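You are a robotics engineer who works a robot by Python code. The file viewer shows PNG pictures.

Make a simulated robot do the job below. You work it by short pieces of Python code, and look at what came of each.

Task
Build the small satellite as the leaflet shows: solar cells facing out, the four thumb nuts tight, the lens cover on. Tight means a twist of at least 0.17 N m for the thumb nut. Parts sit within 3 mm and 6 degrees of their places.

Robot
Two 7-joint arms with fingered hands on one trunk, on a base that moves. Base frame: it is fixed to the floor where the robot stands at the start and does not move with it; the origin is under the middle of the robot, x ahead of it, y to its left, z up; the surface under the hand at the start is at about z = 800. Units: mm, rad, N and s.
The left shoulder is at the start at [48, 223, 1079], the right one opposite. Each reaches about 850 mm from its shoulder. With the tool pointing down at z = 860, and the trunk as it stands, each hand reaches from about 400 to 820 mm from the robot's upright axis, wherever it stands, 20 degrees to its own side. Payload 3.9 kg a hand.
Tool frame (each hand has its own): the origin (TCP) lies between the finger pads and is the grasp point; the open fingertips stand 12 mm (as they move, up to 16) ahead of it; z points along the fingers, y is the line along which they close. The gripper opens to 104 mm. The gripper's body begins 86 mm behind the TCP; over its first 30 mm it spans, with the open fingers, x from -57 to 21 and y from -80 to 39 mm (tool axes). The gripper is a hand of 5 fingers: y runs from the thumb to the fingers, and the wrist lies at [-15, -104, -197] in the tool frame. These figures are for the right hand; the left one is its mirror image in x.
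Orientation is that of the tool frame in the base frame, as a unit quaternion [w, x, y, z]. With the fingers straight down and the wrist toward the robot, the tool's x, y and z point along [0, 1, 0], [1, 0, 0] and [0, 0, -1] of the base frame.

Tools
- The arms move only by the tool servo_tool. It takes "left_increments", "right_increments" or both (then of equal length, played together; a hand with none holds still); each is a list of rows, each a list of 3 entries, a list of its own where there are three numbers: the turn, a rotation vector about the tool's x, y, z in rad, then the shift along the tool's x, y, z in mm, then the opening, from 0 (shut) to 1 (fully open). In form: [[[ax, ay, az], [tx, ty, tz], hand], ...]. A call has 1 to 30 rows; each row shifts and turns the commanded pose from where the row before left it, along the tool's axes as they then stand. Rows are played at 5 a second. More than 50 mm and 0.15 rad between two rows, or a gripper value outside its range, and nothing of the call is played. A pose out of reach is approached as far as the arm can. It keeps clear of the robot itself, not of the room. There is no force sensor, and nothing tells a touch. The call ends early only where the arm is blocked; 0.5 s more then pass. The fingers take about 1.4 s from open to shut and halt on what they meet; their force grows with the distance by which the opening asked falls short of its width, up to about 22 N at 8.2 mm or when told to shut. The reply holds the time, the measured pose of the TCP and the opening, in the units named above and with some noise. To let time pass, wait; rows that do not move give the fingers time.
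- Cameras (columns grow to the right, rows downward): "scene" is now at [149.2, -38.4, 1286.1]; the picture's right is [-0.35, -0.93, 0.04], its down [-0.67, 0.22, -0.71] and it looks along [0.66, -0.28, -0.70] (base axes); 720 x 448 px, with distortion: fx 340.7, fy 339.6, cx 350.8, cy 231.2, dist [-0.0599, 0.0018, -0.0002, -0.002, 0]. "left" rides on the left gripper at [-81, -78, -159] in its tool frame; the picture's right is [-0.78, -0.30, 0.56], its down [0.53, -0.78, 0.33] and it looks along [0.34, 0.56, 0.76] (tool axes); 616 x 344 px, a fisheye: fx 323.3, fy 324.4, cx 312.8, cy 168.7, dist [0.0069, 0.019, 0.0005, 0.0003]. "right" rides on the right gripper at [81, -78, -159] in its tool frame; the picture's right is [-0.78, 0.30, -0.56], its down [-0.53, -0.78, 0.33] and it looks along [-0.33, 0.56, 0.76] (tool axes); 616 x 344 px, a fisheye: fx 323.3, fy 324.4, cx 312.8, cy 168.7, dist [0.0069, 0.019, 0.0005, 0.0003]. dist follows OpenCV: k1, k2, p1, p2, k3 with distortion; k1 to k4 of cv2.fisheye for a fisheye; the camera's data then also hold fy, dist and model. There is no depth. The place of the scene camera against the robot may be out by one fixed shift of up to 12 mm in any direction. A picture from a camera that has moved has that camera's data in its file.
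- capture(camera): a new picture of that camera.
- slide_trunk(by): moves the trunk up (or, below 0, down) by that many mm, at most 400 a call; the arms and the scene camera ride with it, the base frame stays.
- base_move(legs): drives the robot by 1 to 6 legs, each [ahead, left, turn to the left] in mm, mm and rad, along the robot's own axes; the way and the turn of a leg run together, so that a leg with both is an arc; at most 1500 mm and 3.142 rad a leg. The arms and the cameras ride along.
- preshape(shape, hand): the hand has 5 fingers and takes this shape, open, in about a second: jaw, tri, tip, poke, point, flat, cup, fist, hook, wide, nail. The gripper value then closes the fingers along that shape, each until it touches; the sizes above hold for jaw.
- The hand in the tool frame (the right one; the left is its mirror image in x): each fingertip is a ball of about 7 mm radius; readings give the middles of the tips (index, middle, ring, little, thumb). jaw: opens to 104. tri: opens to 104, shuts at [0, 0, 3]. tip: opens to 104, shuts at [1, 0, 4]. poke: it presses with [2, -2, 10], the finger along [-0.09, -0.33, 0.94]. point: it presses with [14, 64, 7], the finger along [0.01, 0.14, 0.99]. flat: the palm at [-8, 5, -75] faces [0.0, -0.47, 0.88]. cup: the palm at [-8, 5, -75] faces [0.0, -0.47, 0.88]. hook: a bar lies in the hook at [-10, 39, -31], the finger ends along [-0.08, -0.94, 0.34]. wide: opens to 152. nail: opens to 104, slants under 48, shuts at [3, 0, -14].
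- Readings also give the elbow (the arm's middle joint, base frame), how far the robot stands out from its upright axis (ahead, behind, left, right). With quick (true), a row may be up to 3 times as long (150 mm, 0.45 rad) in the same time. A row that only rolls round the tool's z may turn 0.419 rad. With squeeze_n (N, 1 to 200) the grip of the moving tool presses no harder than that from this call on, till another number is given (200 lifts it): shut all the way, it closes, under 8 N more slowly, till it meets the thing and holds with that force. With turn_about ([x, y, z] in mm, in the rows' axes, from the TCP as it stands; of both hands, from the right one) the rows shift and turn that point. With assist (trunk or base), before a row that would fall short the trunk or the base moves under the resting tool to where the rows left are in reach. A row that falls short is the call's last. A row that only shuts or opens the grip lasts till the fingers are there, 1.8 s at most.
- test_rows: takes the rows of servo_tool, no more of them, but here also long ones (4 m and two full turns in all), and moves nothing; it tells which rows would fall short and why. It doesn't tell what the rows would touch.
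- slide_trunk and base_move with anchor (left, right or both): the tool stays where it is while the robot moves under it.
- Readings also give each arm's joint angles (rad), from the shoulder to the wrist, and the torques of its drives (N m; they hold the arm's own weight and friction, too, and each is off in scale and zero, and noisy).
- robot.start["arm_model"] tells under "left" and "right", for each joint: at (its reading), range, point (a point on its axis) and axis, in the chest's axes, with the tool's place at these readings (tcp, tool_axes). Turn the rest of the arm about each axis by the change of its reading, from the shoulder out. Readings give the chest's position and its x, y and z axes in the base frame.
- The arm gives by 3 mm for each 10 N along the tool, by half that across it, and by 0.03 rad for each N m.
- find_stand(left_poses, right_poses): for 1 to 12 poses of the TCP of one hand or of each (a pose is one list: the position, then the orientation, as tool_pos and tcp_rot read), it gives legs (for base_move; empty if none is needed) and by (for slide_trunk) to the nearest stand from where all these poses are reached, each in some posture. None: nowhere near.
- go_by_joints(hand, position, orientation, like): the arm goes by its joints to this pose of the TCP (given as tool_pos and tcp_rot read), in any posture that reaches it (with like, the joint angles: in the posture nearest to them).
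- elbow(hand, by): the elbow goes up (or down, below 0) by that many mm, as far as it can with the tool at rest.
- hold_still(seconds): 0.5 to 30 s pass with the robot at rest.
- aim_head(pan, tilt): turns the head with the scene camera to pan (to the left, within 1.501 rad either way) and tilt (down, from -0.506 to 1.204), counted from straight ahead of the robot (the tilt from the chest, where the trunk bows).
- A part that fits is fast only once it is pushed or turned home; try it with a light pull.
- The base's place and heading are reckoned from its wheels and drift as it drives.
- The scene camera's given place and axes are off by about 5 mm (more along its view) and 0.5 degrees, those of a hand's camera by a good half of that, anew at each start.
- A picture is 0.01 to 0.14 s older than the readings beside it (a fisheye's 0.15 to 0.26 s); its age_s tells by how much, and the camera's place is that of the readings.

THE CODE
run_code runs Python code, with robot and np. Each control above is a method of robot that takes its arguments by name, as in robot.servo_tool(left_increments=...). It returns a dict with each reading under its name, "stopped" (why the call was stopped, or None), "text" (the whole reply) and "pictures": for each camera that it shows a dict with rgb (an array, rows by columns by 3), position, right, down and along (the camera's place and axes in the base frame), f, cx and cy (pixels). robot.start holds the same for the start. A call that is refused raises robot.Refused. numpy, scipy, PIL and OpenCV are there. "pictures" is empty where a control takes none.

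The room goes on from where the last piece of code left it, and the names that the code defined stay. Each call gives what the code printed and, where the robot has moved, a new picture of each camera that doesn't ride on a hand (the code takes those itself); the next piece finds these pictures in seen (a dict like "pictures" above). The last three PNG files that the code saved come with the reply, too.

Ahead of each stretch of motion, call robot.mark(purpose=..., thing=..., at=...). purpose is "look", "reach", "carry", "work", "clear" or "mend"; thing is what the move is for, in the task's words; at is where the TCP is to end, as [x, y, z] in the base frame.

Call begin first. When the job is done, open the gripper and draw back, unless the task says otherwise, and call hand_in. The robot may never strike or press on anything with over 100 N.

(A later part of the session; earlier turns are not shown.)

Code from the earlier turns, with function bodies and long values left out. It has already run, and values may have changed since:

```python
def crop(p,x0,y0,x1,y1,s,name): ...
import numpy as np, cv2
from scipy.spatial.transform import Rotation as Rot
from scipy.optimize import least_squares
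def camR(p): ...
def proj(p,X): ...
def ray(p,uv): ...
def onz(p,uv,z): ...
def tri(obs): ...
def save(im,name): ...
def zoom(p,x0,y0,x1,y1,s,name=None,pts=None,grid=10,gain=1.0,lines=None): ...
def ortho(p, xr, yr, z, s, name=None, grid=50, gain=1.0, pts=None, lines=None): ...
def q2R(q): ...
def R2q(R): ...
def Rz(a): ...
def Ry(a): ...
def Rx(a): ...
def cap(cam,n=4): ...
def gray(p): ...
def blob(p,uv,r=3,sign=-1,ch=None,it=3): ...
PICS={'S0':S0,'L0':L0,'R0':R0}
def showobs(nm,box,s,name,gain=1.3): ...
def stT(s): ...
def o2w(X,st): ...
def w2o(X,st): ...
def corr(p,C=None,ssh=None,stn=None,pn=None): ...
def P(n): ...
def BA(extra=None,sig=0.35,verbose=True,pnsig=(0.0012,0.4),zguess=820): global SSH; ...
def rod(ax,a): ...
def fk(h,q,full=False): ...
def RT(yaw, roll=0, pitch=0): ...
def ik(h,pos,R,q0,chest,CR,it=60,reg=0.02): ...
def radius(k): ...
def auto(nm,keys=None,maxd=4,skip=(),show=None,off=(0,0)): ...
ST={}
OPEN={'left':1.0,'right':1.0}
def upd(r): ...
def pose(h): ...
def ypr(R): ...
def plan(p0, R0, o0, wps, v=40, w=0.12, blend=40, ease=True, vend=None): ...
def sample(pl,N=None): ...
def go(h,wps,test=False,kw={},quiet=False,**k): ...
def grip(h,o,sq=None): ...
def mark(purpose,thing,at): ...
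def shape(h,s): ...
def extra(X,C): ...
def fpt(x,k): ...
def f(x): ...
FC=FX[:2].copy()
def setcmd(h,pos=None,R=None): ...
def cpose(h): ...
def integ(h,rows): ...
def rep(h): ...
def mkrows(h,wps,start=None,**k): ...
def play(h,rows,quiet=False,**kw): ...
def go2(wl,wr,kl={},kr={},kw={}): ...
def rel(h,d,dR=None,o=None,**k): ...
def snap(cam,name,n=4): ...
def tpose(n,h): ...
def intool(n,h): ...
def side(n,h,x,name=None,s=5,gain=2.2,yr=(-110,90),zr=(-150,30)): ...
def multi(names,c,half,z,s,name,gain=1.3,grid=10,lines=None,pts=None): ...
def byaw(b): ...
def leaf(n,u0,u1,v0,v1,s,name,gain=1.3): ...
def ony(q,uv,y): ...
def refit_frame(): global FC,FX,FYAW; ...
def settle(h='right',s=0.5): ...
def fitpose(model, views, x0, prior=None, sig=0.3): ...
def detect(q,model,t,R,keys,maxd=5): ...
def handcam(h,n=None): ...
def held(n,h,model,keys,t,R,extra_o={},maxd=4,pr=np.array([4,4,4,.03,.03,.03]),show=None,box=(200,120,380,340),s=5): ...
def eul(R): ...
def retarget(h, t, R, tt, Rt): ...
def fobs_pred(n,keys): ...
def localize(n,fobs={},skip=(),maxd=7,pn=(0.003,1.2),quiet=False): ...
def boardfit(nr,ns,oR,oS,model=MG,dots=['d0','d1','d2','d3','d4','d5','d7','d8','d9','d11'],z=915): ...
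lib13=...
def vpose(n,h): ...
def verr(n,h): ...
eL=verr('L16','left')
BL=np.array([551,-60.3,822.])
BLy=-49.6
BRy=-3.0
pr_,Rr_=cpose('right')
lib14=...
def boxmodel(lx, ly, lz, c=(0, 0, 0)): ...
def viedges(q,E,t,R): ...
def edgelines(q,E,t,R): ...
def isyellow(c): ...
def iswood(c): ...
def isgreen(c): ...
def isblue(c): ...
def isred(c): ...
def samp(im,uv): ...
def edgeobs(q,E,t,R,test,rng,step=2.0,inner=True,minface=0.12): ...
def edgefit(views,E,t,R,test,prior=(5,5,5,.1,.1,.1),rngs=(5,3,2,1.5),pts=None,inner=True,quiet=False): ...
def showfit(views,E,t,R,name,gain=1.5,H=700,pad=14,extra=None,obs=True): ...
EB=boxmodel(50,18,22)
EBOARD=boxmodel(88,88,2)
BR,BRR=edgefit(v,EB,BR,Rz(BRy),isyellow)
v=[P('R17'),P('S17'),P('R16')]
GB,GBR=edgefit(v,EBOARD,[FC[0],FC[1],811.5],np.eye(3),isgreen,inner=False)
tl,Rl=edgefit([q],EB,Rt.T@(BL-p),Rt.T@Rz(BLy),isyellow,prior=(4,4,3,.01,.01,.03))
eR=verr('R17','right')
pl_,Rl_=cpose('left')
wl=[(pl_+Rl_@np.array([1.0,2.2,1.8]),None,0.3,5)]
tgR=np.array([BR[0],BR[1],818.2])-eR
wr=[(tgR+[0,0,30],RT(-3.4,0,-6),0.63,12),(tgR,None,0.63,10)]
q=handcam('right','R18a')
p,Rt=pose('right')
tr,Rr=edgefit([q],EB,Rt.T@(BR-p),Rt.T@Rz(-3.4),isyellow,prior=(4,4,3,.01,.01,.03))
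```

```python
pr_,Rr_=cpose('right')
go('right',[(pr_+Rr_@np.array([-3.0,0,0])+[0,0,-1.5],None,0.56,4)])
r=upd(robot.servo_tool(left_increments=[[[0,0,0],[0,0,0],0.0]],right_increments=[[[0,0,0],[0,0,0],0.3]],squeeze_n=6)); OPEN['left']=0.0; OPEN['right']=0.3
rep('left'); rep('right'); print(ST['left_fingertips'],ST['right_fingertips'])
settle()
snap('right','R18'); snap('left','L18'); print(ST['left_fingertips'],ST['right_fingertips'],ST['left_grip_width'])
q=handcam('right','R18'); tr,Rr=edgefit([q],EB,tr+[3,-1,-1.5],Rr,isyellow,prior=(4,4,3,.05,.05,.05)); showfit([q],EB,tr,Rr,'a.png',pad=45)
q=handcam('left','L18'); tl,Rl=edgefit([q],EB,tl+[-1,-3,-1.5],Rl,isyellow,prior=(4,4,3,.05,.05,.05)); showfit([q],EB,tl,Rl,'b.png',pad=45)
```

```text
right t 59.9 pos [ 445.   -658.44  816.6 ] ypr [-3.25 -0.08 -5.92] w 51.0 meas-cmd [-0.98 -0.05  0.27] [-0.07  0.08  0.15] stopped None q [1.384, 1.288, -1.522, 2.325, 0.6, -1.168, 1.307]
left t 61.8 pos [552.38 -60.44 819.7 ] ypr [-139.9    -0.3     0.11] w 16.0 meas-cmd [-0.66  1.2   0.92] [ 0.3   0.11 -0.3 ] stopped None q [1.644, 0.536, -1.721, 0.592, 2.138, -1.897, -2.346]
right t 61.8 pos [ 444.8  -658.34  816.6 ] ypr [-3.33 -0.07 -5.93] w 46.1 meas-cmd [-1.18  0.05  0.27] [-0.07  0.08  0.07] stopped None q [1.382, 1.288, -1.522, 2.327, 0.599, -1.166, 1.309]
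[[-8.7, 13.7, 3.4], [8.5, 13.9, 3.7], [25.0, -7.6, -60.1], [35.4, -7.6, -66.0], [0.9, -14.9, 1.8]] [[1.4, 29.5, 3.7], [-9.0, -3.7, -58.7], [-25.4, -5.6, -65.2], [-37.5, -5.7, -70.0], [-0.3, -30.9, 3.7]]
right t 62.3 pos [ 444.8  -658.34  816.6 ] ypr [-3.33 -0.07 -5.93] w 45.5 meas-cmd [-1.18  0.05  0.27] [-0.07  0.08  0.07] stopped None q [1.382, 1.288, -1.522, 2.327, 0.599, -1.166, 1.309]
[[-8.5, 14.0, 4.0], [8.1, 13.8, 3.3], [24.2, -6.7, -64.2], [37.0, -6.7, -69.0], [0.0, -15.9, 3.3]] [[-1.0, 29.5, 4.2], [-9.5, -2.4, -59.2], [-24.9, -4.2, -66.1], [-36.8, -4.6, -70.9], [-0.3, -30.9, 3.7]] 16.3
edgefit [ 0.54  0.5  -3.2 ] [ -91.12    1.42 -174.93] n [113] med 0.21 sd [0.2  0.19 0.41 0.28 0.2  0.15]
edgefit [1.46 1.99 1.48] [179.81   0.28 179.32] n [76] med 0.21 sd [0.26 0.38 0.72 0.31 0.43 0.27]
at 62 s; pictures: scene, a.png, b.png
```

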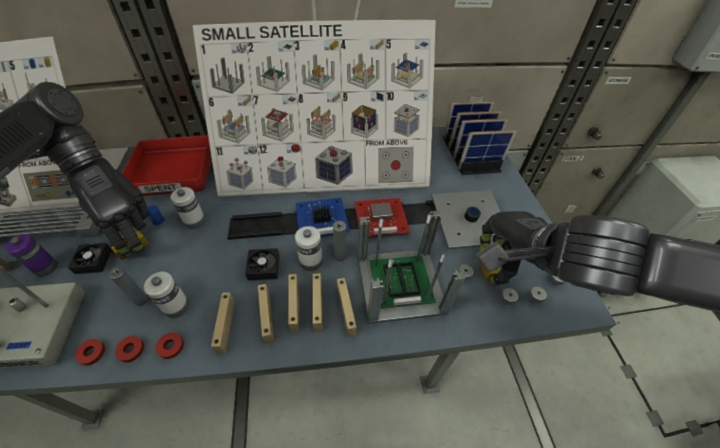

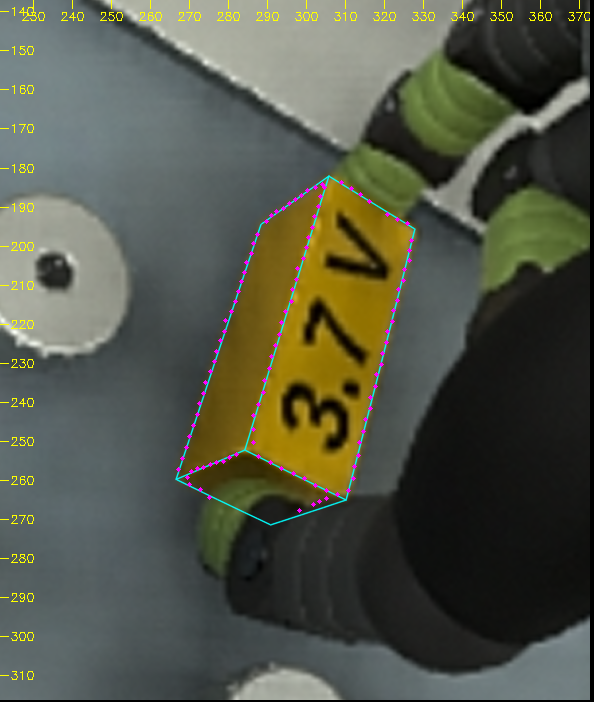

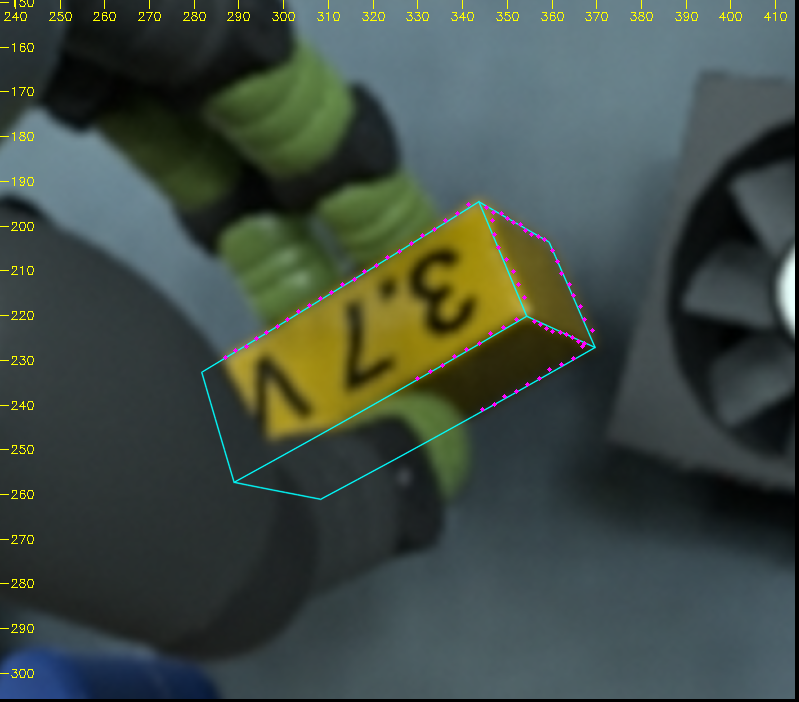

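```python
GY=eul(GBR)[0]
PKL=GB+Rz(GY)@[0,12,0]; PKR=GB+Rz(GY)@[0,-12,0]; print(PKL,PKR,GY)
RL=RT(GY-90); tl0=np.array([-0.8,-0.9,-2.5])
tgt=np.array([PKL[0],PKL[1],PKL[2]+22])-RL@tl0
mark('carry','left battery',tgt)
pl_,Rl_=cpose('left')
wl=[(pl_+[0,0,45],None,None,20),(pl_+[-25,-40,140],RT(-125),None,35),([tgt[0],tgt[1]+15,968],RL,None,40),([tgt[0],tgt[1],930],None,None,20),([tgt[0],tgt[1],885],None,None,15)]
go('left',wl,test=True,blend=25)
go('left',wl,blend=25); settle('left')
snap('left','L19'); snap('scene','S19'); snap('right','R19')
for n in ['L19','S19','R19']: localize(n)
print(ST['left_fingertips'])
zoom(PICS['L19'],150,60,520,344,3.5,'a.png',gain=1.5); zoom(PICS['S19'],300,150,480,330,6,'b.png',gain=1.8); zoom(PICS['R19'],0,0,300,250,4,'c.png',gain=1.6)
```

```text
[ 428.99 -494.34  813.63] [ 428.86 -518.34  813.63] -0.3156827074984337
22 every row is in reach
left fingertips at the last pose, as now bent (base frame): [[422.0, -507.0, 880.0], [438.0, -507.0, 881.0], [455.0, -486.0, 948.0], [467.0, -486.0, 953.0], [430.0, -477.0, 881.0]]
left t 67.8 pos [ 429.3  -492.34  885.6 ] ypr [-90.23  -0.11   0.11] w 0.0 meas-cmd [-0.49  2.9   0.6 ] [0.11 0.11 0.09] stopped None q [1.997, 0.222, -1.918, 1.662, 2.059, -0.653, -0.354]
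left t 68.3 pos [ 428.5  -493.04  884.6 ] ypr [-90.23   0.     0.  ] w 0.0 meas-cmd [-1.29  2.2  -0.4 ] [-0.   -0.    0.09] stopped None q [1.997, 0.218, -1.918, 1.66, 2.059, -0.653, -0.353]
L19 loc 6 med 0.20 [ 0.26  1.6   0.73 -0.51 -1.12 -0.37] []
S19 loc 20 med 0.10 [-0.06 -0.6   0.07 -0.07  0.02 -0.36] []
R19 loc 7 med 0.23 [ 1.07 -0.1   0.78 -0.25 -0.61 -1.2 ] []
[[-8.7, 2.5, 4.3], [8.9, 2.5, 3.8], [24.7, -5.2, -66.6], [36.8, -6.1, -70.0], [0.3, -4.9, 2.8]]
at 68 s; pictures: scene, a.png, b.png, c.png
```

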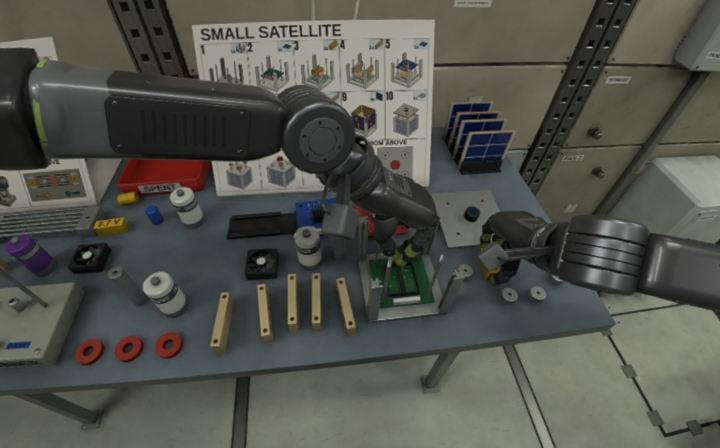

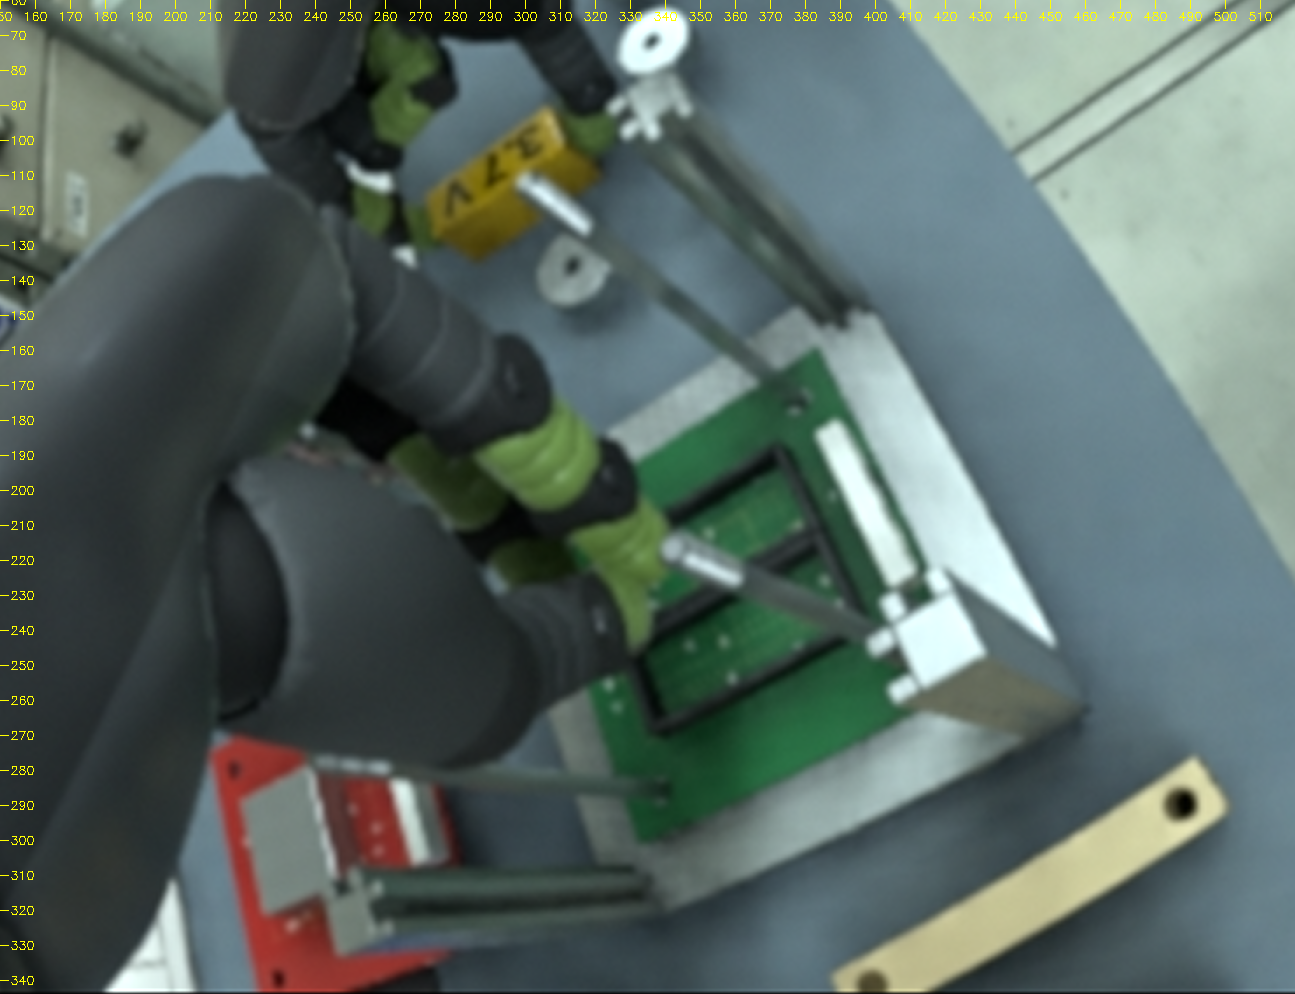

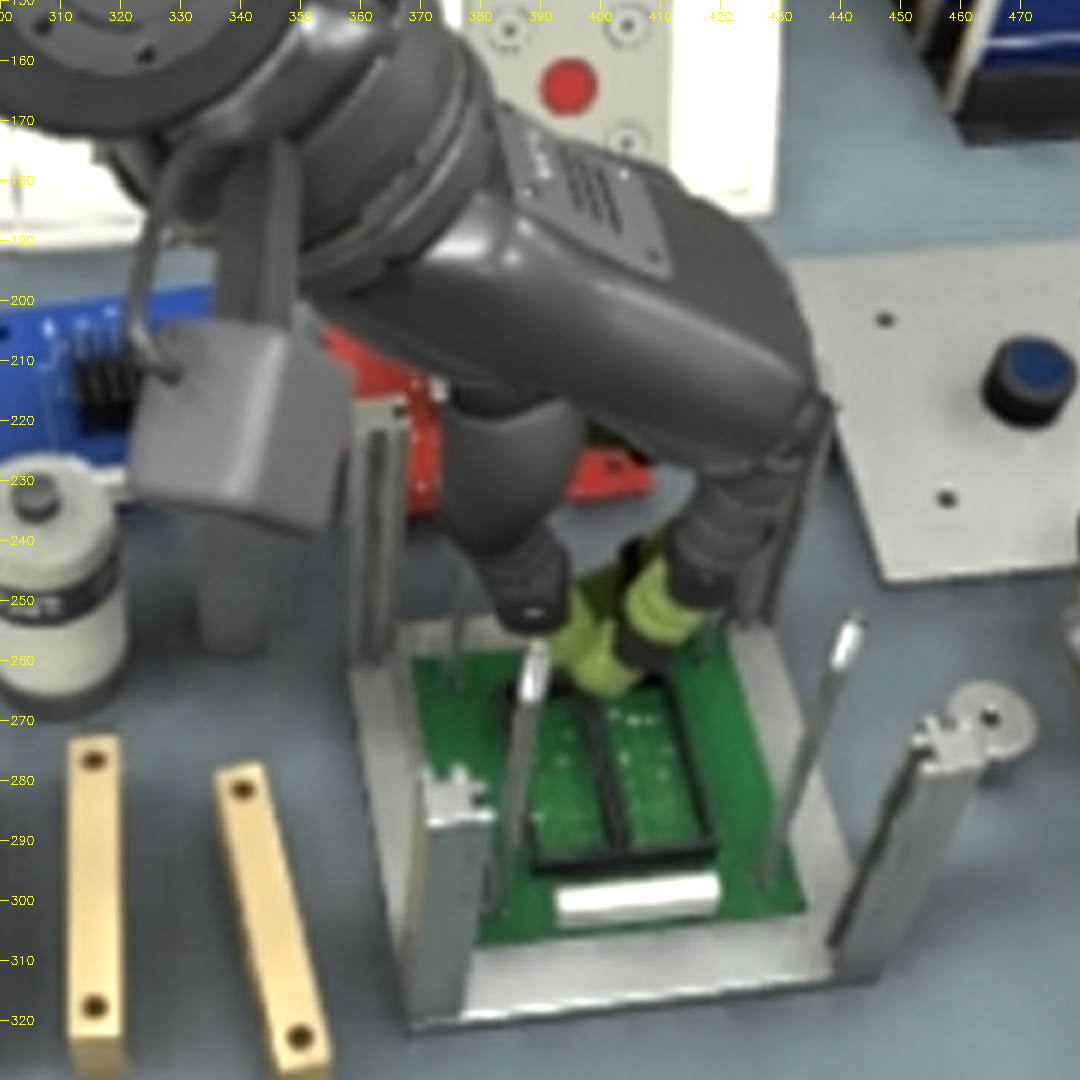

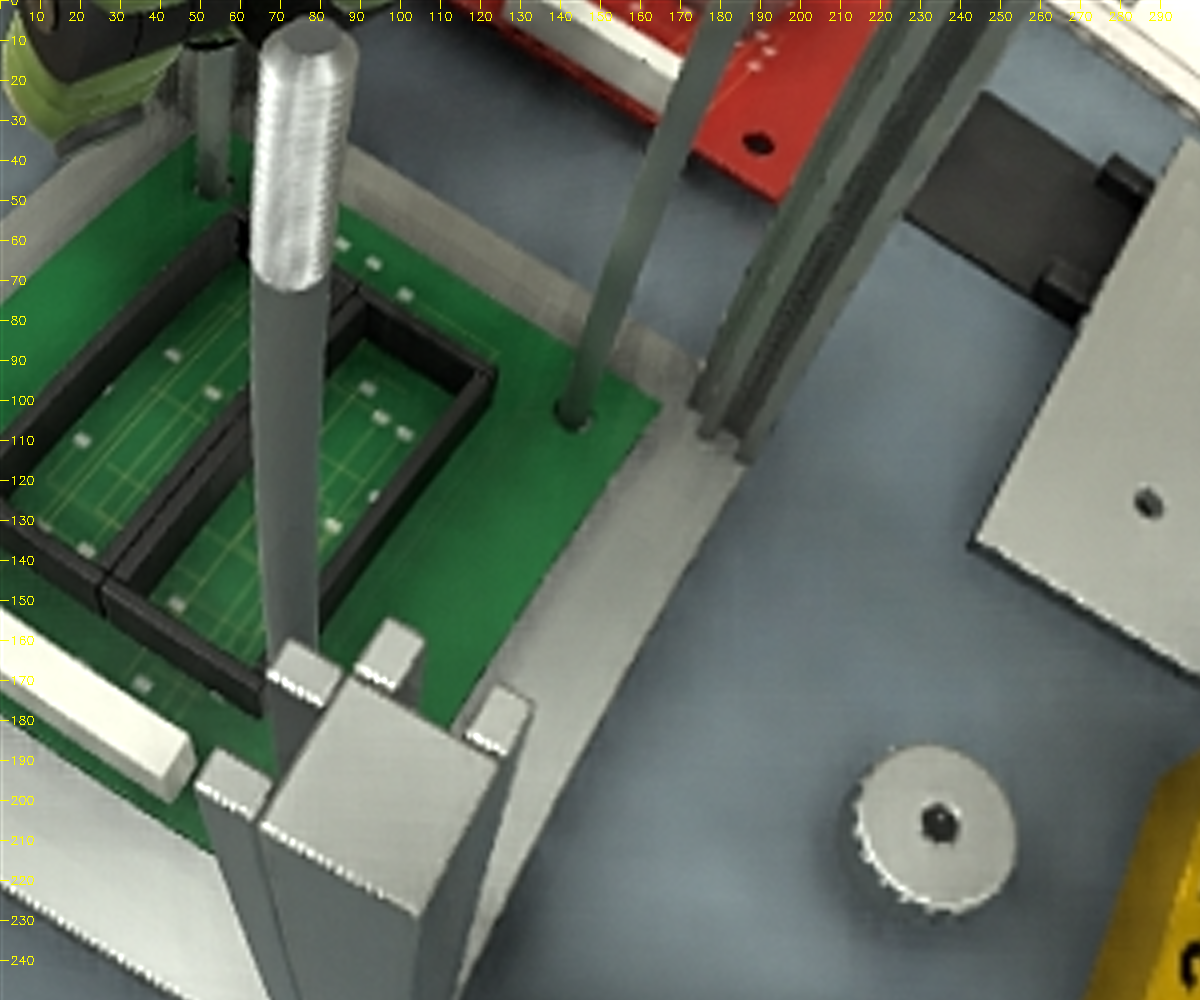

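```python
ortho(P('S19'),(480,740),(-140,90),812,4,'a.png',grid=20,gain=1.6)
q=handcam('left','L18'); p,Rt=tpose('L18','left'); T=np.array(PICS['L18']['state']['left_fingertips'])
def ball(q,c,r):
    v=c-q['position']; v=v/np.linalg.norm(v); a=np.cross(v,[0,0,1]); a/=np.linalg.norm(a); b=np.cross(v,a); an=np.linspace(0,6.283,30)[:,None]
    return proj(q,c+r*(np.cos(an)*a+np.sin(an)*b))
tb=Rt.T@(BL-p); print(tb)
L=edgelines(q,EB,tb,Rt.T@Rz(BLy))+[ball(q,T[i],7) for i in (0,1,4)]
zoom(q,260,160,390,290,8,'b.png',gain=2,lines=L)
q=intool('S17','left'); p,Rt=tpose('S17','left'); T=np.array(PICS['S17']['state']['left_fingertips'])
L=edgelines(q,EB,Rt.T@(BL-p),Rt.T@Rz(BLy))+[ball(q,T[i],7) for i in (0,1,4)]
zoom(q,100,205,170,275,12,'c.png',gain=2,lines=L)
print(ST['right_fingertips'],ST['right_grip_width'])
```

```text
[-1.01  0.96 -2.4 ]
[[-1.0, 29.5, 4.2], [-9.5, -2.4, -59.2], [-24.9, -4.2, -66.1], [-36.8, -4.6, -70.9], [-0.9, -31.2, 3.6]] 45.1
at 68 s; pictures: a.png, b.png, c.png
```

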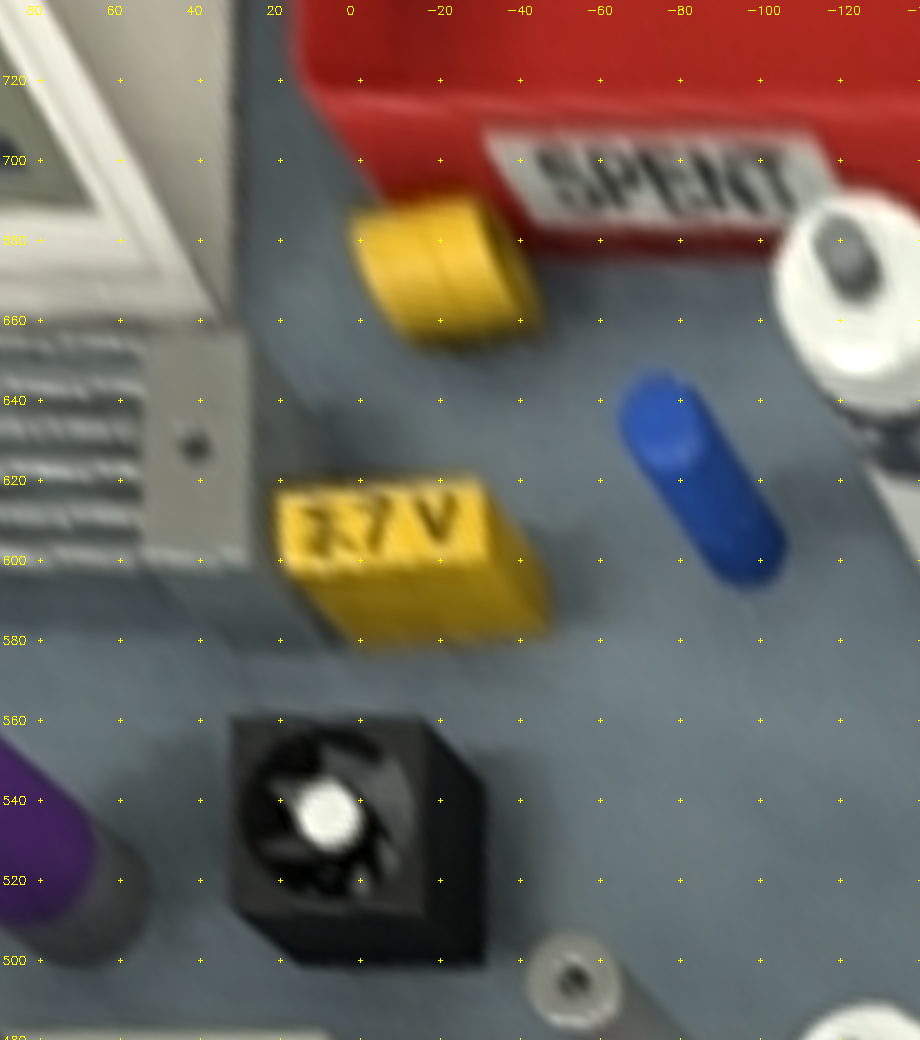

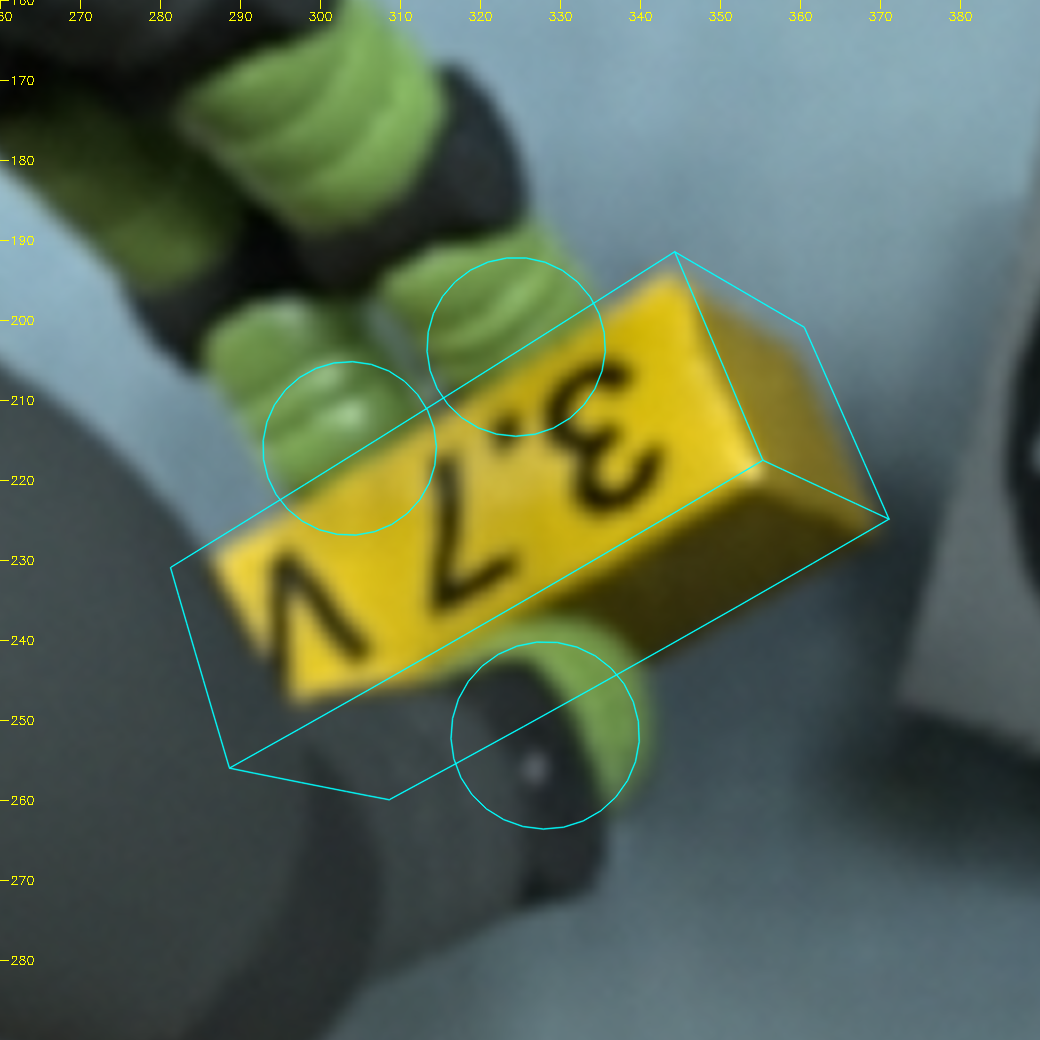

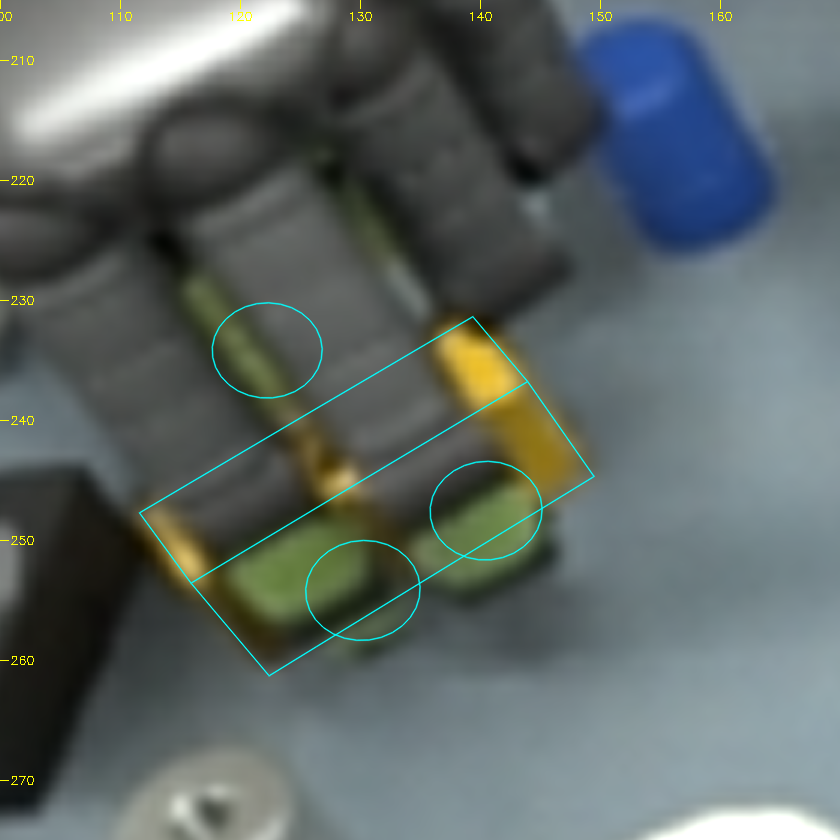

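```python
q=handcam('right','R19'); tr,Rr=edgefit([q],EB,tr,Rr,isyellow,prior=(4,4,3,.05,.05,.05))
mark('mend','left battery and yellow cap',[570,-40,930])
pl_,Rl_=cpose('left'); pr_,Rr_=cpose('right')
wl=[(pl_+[0,0,80],None,0.0,25),([500,-250,965],RT(-80),0.4,45),([580,-50,915],RT(-70),0.62,40)]
go('left',wl,test=True,blend=20)
go('left',wl,blend=20)
go('right',[(pr_+[0,0,6],None,None,3)])
snap('right','R20'); q=handcam('right','R20'); tr,Rr=edgefit([q],EB,tr,Rr,isyellow,prior=(4,4,3,.05,.05,.05)); print(ST['right_fingertips'])
settle(s=1.5)
snap('right','R21'); q=handcam('right','R21'); tr,Rr=edgefit([q],EB,tr,Rr,isyellow,prior=(4,4,3,.05,.05,.05)); print(ST['right_fingertips']); showfit([q],EB,tr,Rr,'a.png',pad=45)
snap('left','L21'); snap('scene','S21'); localize('L21'); localize('S21')
zoom(PICS['L21'],0,0,616,344,2.8,'b.png',gain=1.5,grid=20)
```

```text
edgefit [-0.28  0.76 -3.3 ] [ -90.98    1.13 -174.9 ] n [109] med 0.14 sd [0.16 0.15 0.33 0.23 0.19 0.13]
16 every row is in reach
left fingertips at the last pose, as now bent (base frame): [[573.0, -53.0, 911.0], [589.0, -46.0, 911.0], [602.0, -34.0, 981.0], [613.0, -29.0, 985.0], [578.0, -43.0, 913.0]]
left t 72.6 pos [579.68 -50.03 915.  ] ypr [-69.96   0.23  -0.04] w 62.7 meas-cmd [-0.32 -0.03  0.  ] [ 0.04 -0.23  0.04] stopped None q [1.904, 0.937, -1.824, 1.148, 2.293, -1.222, -1.14]
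right t 73.7 pos [ 445.9  -657.84  822.5 ] ypr [-3.25 -0.08 -5.92] w 45.1 meas-cmd [-0.08  0.55  0.17] [-0.07  0.08  0.15] stopped None q [1.389, 1.29, -1.515, 2.327, 0.616, -1.171, 1.299]
edgefit [-0.1   0.62 -3.3 ] [ -90.89    1.68 -174.98] n [107] med 0.19 sd [0.19 0.18 0.37 0.27 0.2  0.16]
[[-1.0, 29.5, 4.2], [-9.5, -2.4, -59.2], [-24.9, -4.2, -66.1], [-36.8, -4.6, -70.9], [-0.9, -31.2, 3.6]]
right t 75.2 pos [ 445.8  -657.74  822.3 ] ypr [-3.17 -0.08 -5.93] w 45.1 meas-cmd [-0.18  0.65 -0.03] [-0.08  0.08  0.23] stopped None q [1.389, 1.288, -1.515, 2.327, 0.616, -1.171, 1.299]
edgefit [ 0.72  0.3  -3.82] [ -89.5     1.44 -175.  ] n [108] med 0.19 sd [0.21 0.2  0.42 0.29 0.22 0.16]
[[-1.0, 29.5, 4.2], [-9.5, -2.4, -59.2], [-24.9, -4.2, -66.1], [-36.8, -4.6, -70.9], [0.8, -30.8, 2.7]]
L21 loc 4 med 0.15 [ 0.35  1.58  0.62  0.29 -1.11  0.57] [('tube1', [-0.6, -0.5])]
S21 loc 25 med 0.10 [ 0.02 -0.16  0.02  0.07  0.06 -0.19] [('tube1', [-0.6, 0.5])]
at 75 s; pictures: scene, a.png, b.png
```

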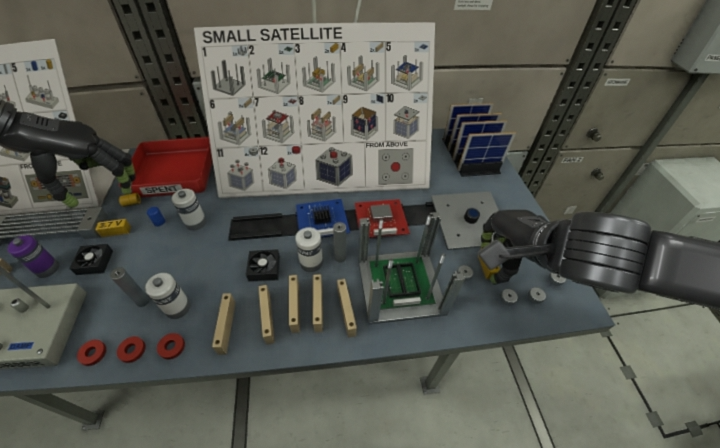

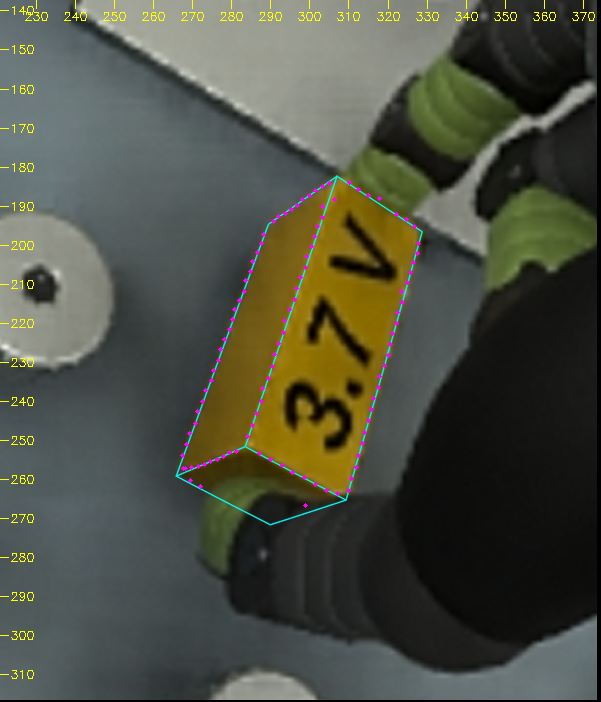

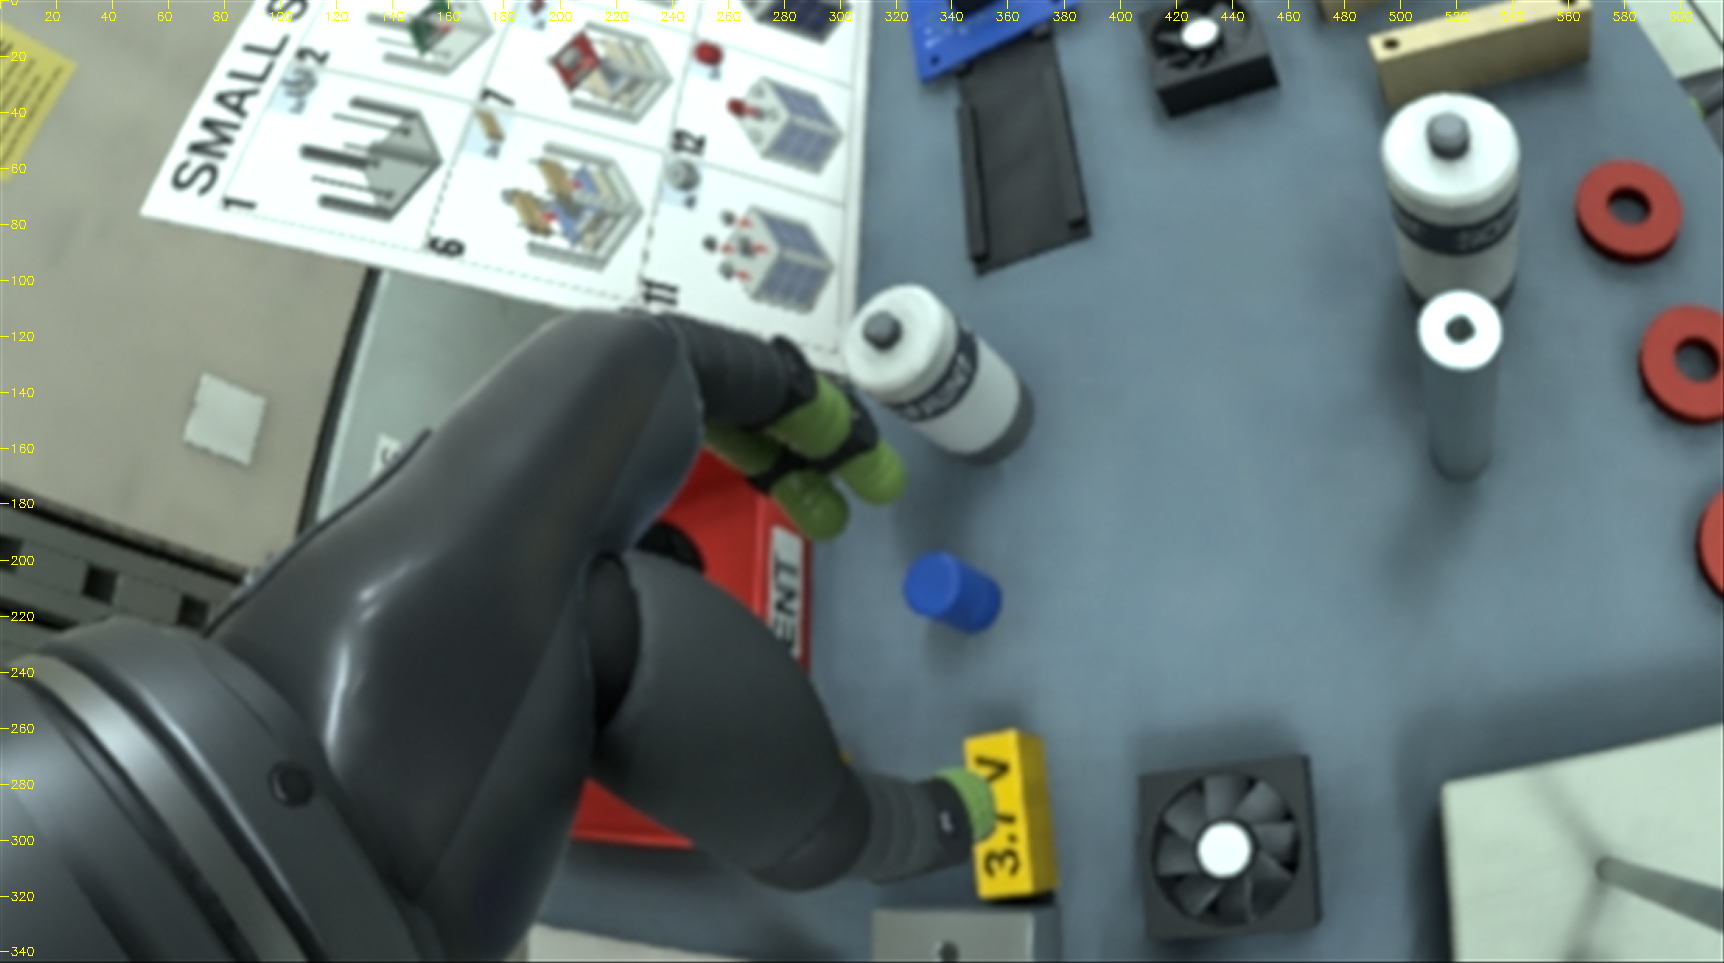

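```python
v=[P('L21'),P('S21'),P('S19')]
BL,BLR=edgefit(v,EB,[598,-12,822],Rz(-87),isyellow,prior=(8,8,0.5,.005,.005,.1),rngs=(8,5,3,2,1.5)); showfit(v[:2],EB,BL,BLR,'a.png',pad=30)
ortho(P('L21'),(490,700),(-140,60),822,5,'b.png',grid=20,gain=1.5)
eL=verr('L21','left')
```

```text
edgefit [598.54 -13.81 822.02] [-85.9    3.03  -0.17] n [89, 122, 120] med 0.18 sd [0.07 0.07 0.09 0.09 0.22 0.15]
vision [577.77 -49.49 914.59] [-69.82  -0.02   0.07] vis-cmd [-2.23  0.51 -0.41] [0.06 0.04 0.18]
at 75 s; pictures: a.png, b.png
```

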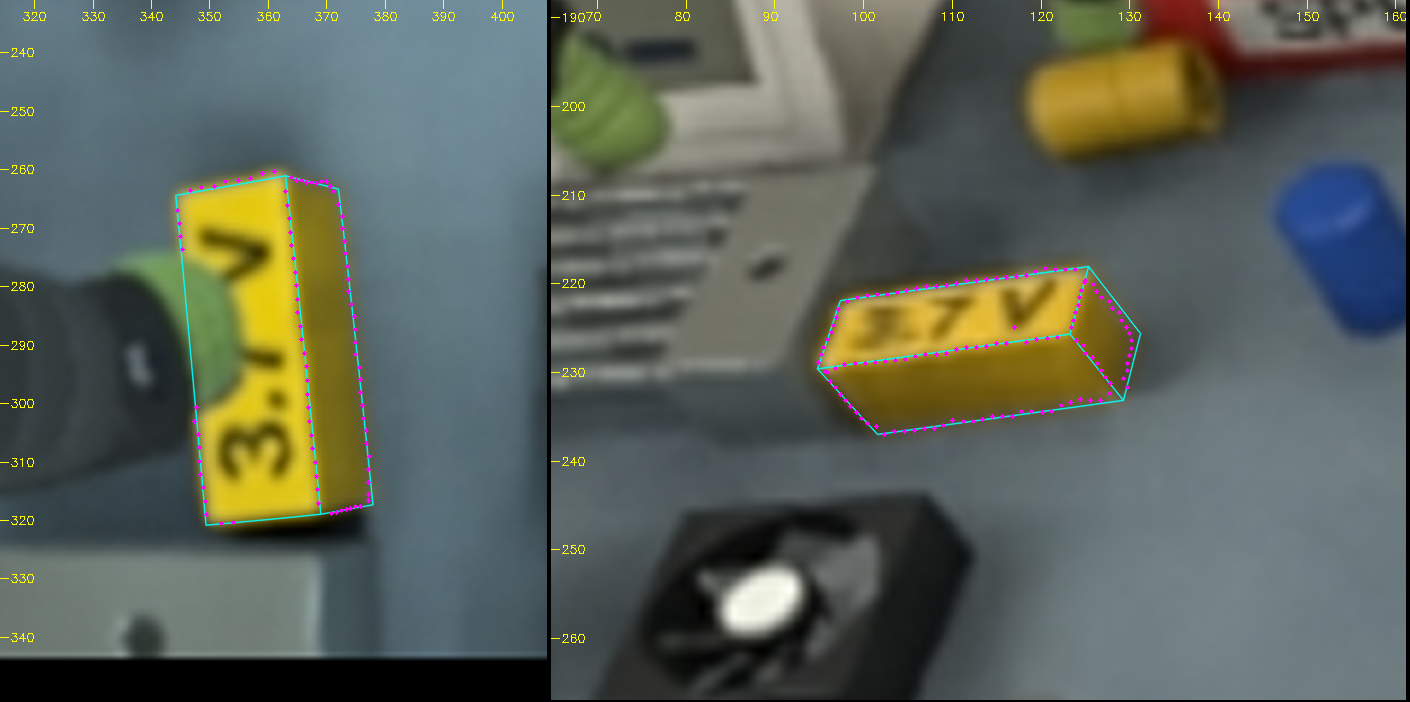

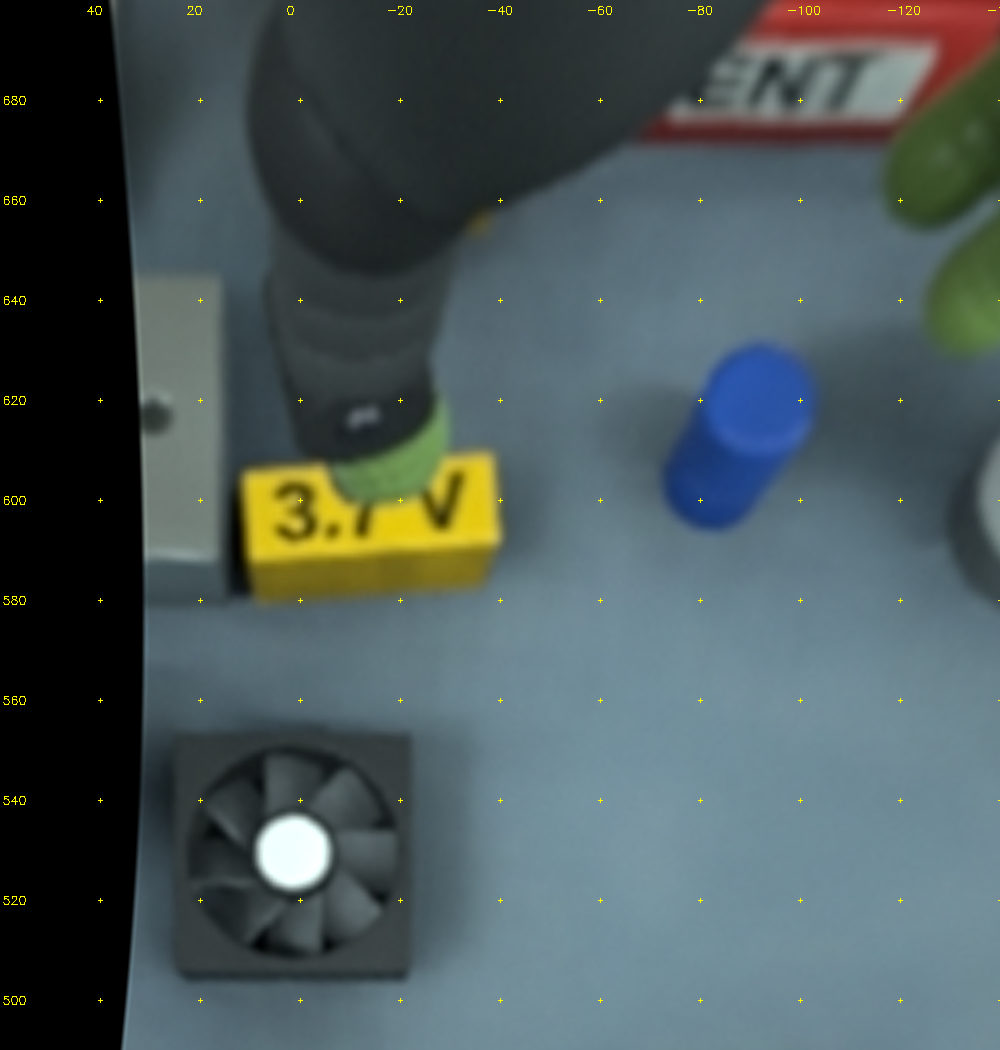

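```python
tg=np.array([BL[0]+0.8,BL[1],815.5])
mark('mend','left battery',tg)
go('left',[(tg+[0,0,50],RT(4.1),0.36,25),(tg,None,0.33,12)],blend=20); settle('left')
snap('left','L22'); snap('scene','S22'); localize('L22'); localize('S22'); verr('L22','left')
q=handcam('left','L22'); p,Rt=pose('left'); print(Rt.T@(BL-p))
tl,Rl=edgefit([q],EB,Rt.T@(BL-p),Rt.T@Rz(-85.9),isyellow,prior=(4,4,0.3,.005,.005,.03)); showfit([q],EB,tl,Rl,'a.png',pad=60)
zoom(PICS['L22'],0,0,616,344,2.8,'b.png',gain=1.5,grid=20)
```

```text
left t 79.1 pos [599.98 -12.33 821.9 ] ypr [ 4.38 -0.02 -0.49] w 35.4 meas-cmd [0.63 1.48 6.4 ] [ 0.02 -0.49  0.28] stopped None q [1.948, 1.025, -2.115, 1.566, 1.201, -0.73, 0.853]
left t 79.6 pos [599.98 -12.23 821.9 ] ypr [ 4.46 -0.01 -0.32] w 35.6 meas-cmd [0.63 1.58 6.4 ] [ 0.01 -0.32  0.36] stopped None q [1.948, 1.025, -2.115, 1.566, 1.201, -0.73, 0.853]
L22 no features
S22 loc 27 med 0.09 [-0.02 -0.51 -0.1  -0.06 -0.06 -0.18] [('tNR', [1.8, 1.5]), ('tube1', [-0.7, 0.4])]
vision [598.65 -11.32 822.66] [ 4.37 -0.09 -0.34] vis-cmd [-0.7   2.5   7.16] [-0.06 -0.35  0.27]
[-1.46 -1.55 -0.12]
edgefit [-1.49  1.24  2.37] [   0.05   -1.47 -179.03] n [114] med 0.18 sd [0.13 0.17 0.35 0.2  0.24 0.14]
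at 80 s; pictures: scene, a.png, b.png
```

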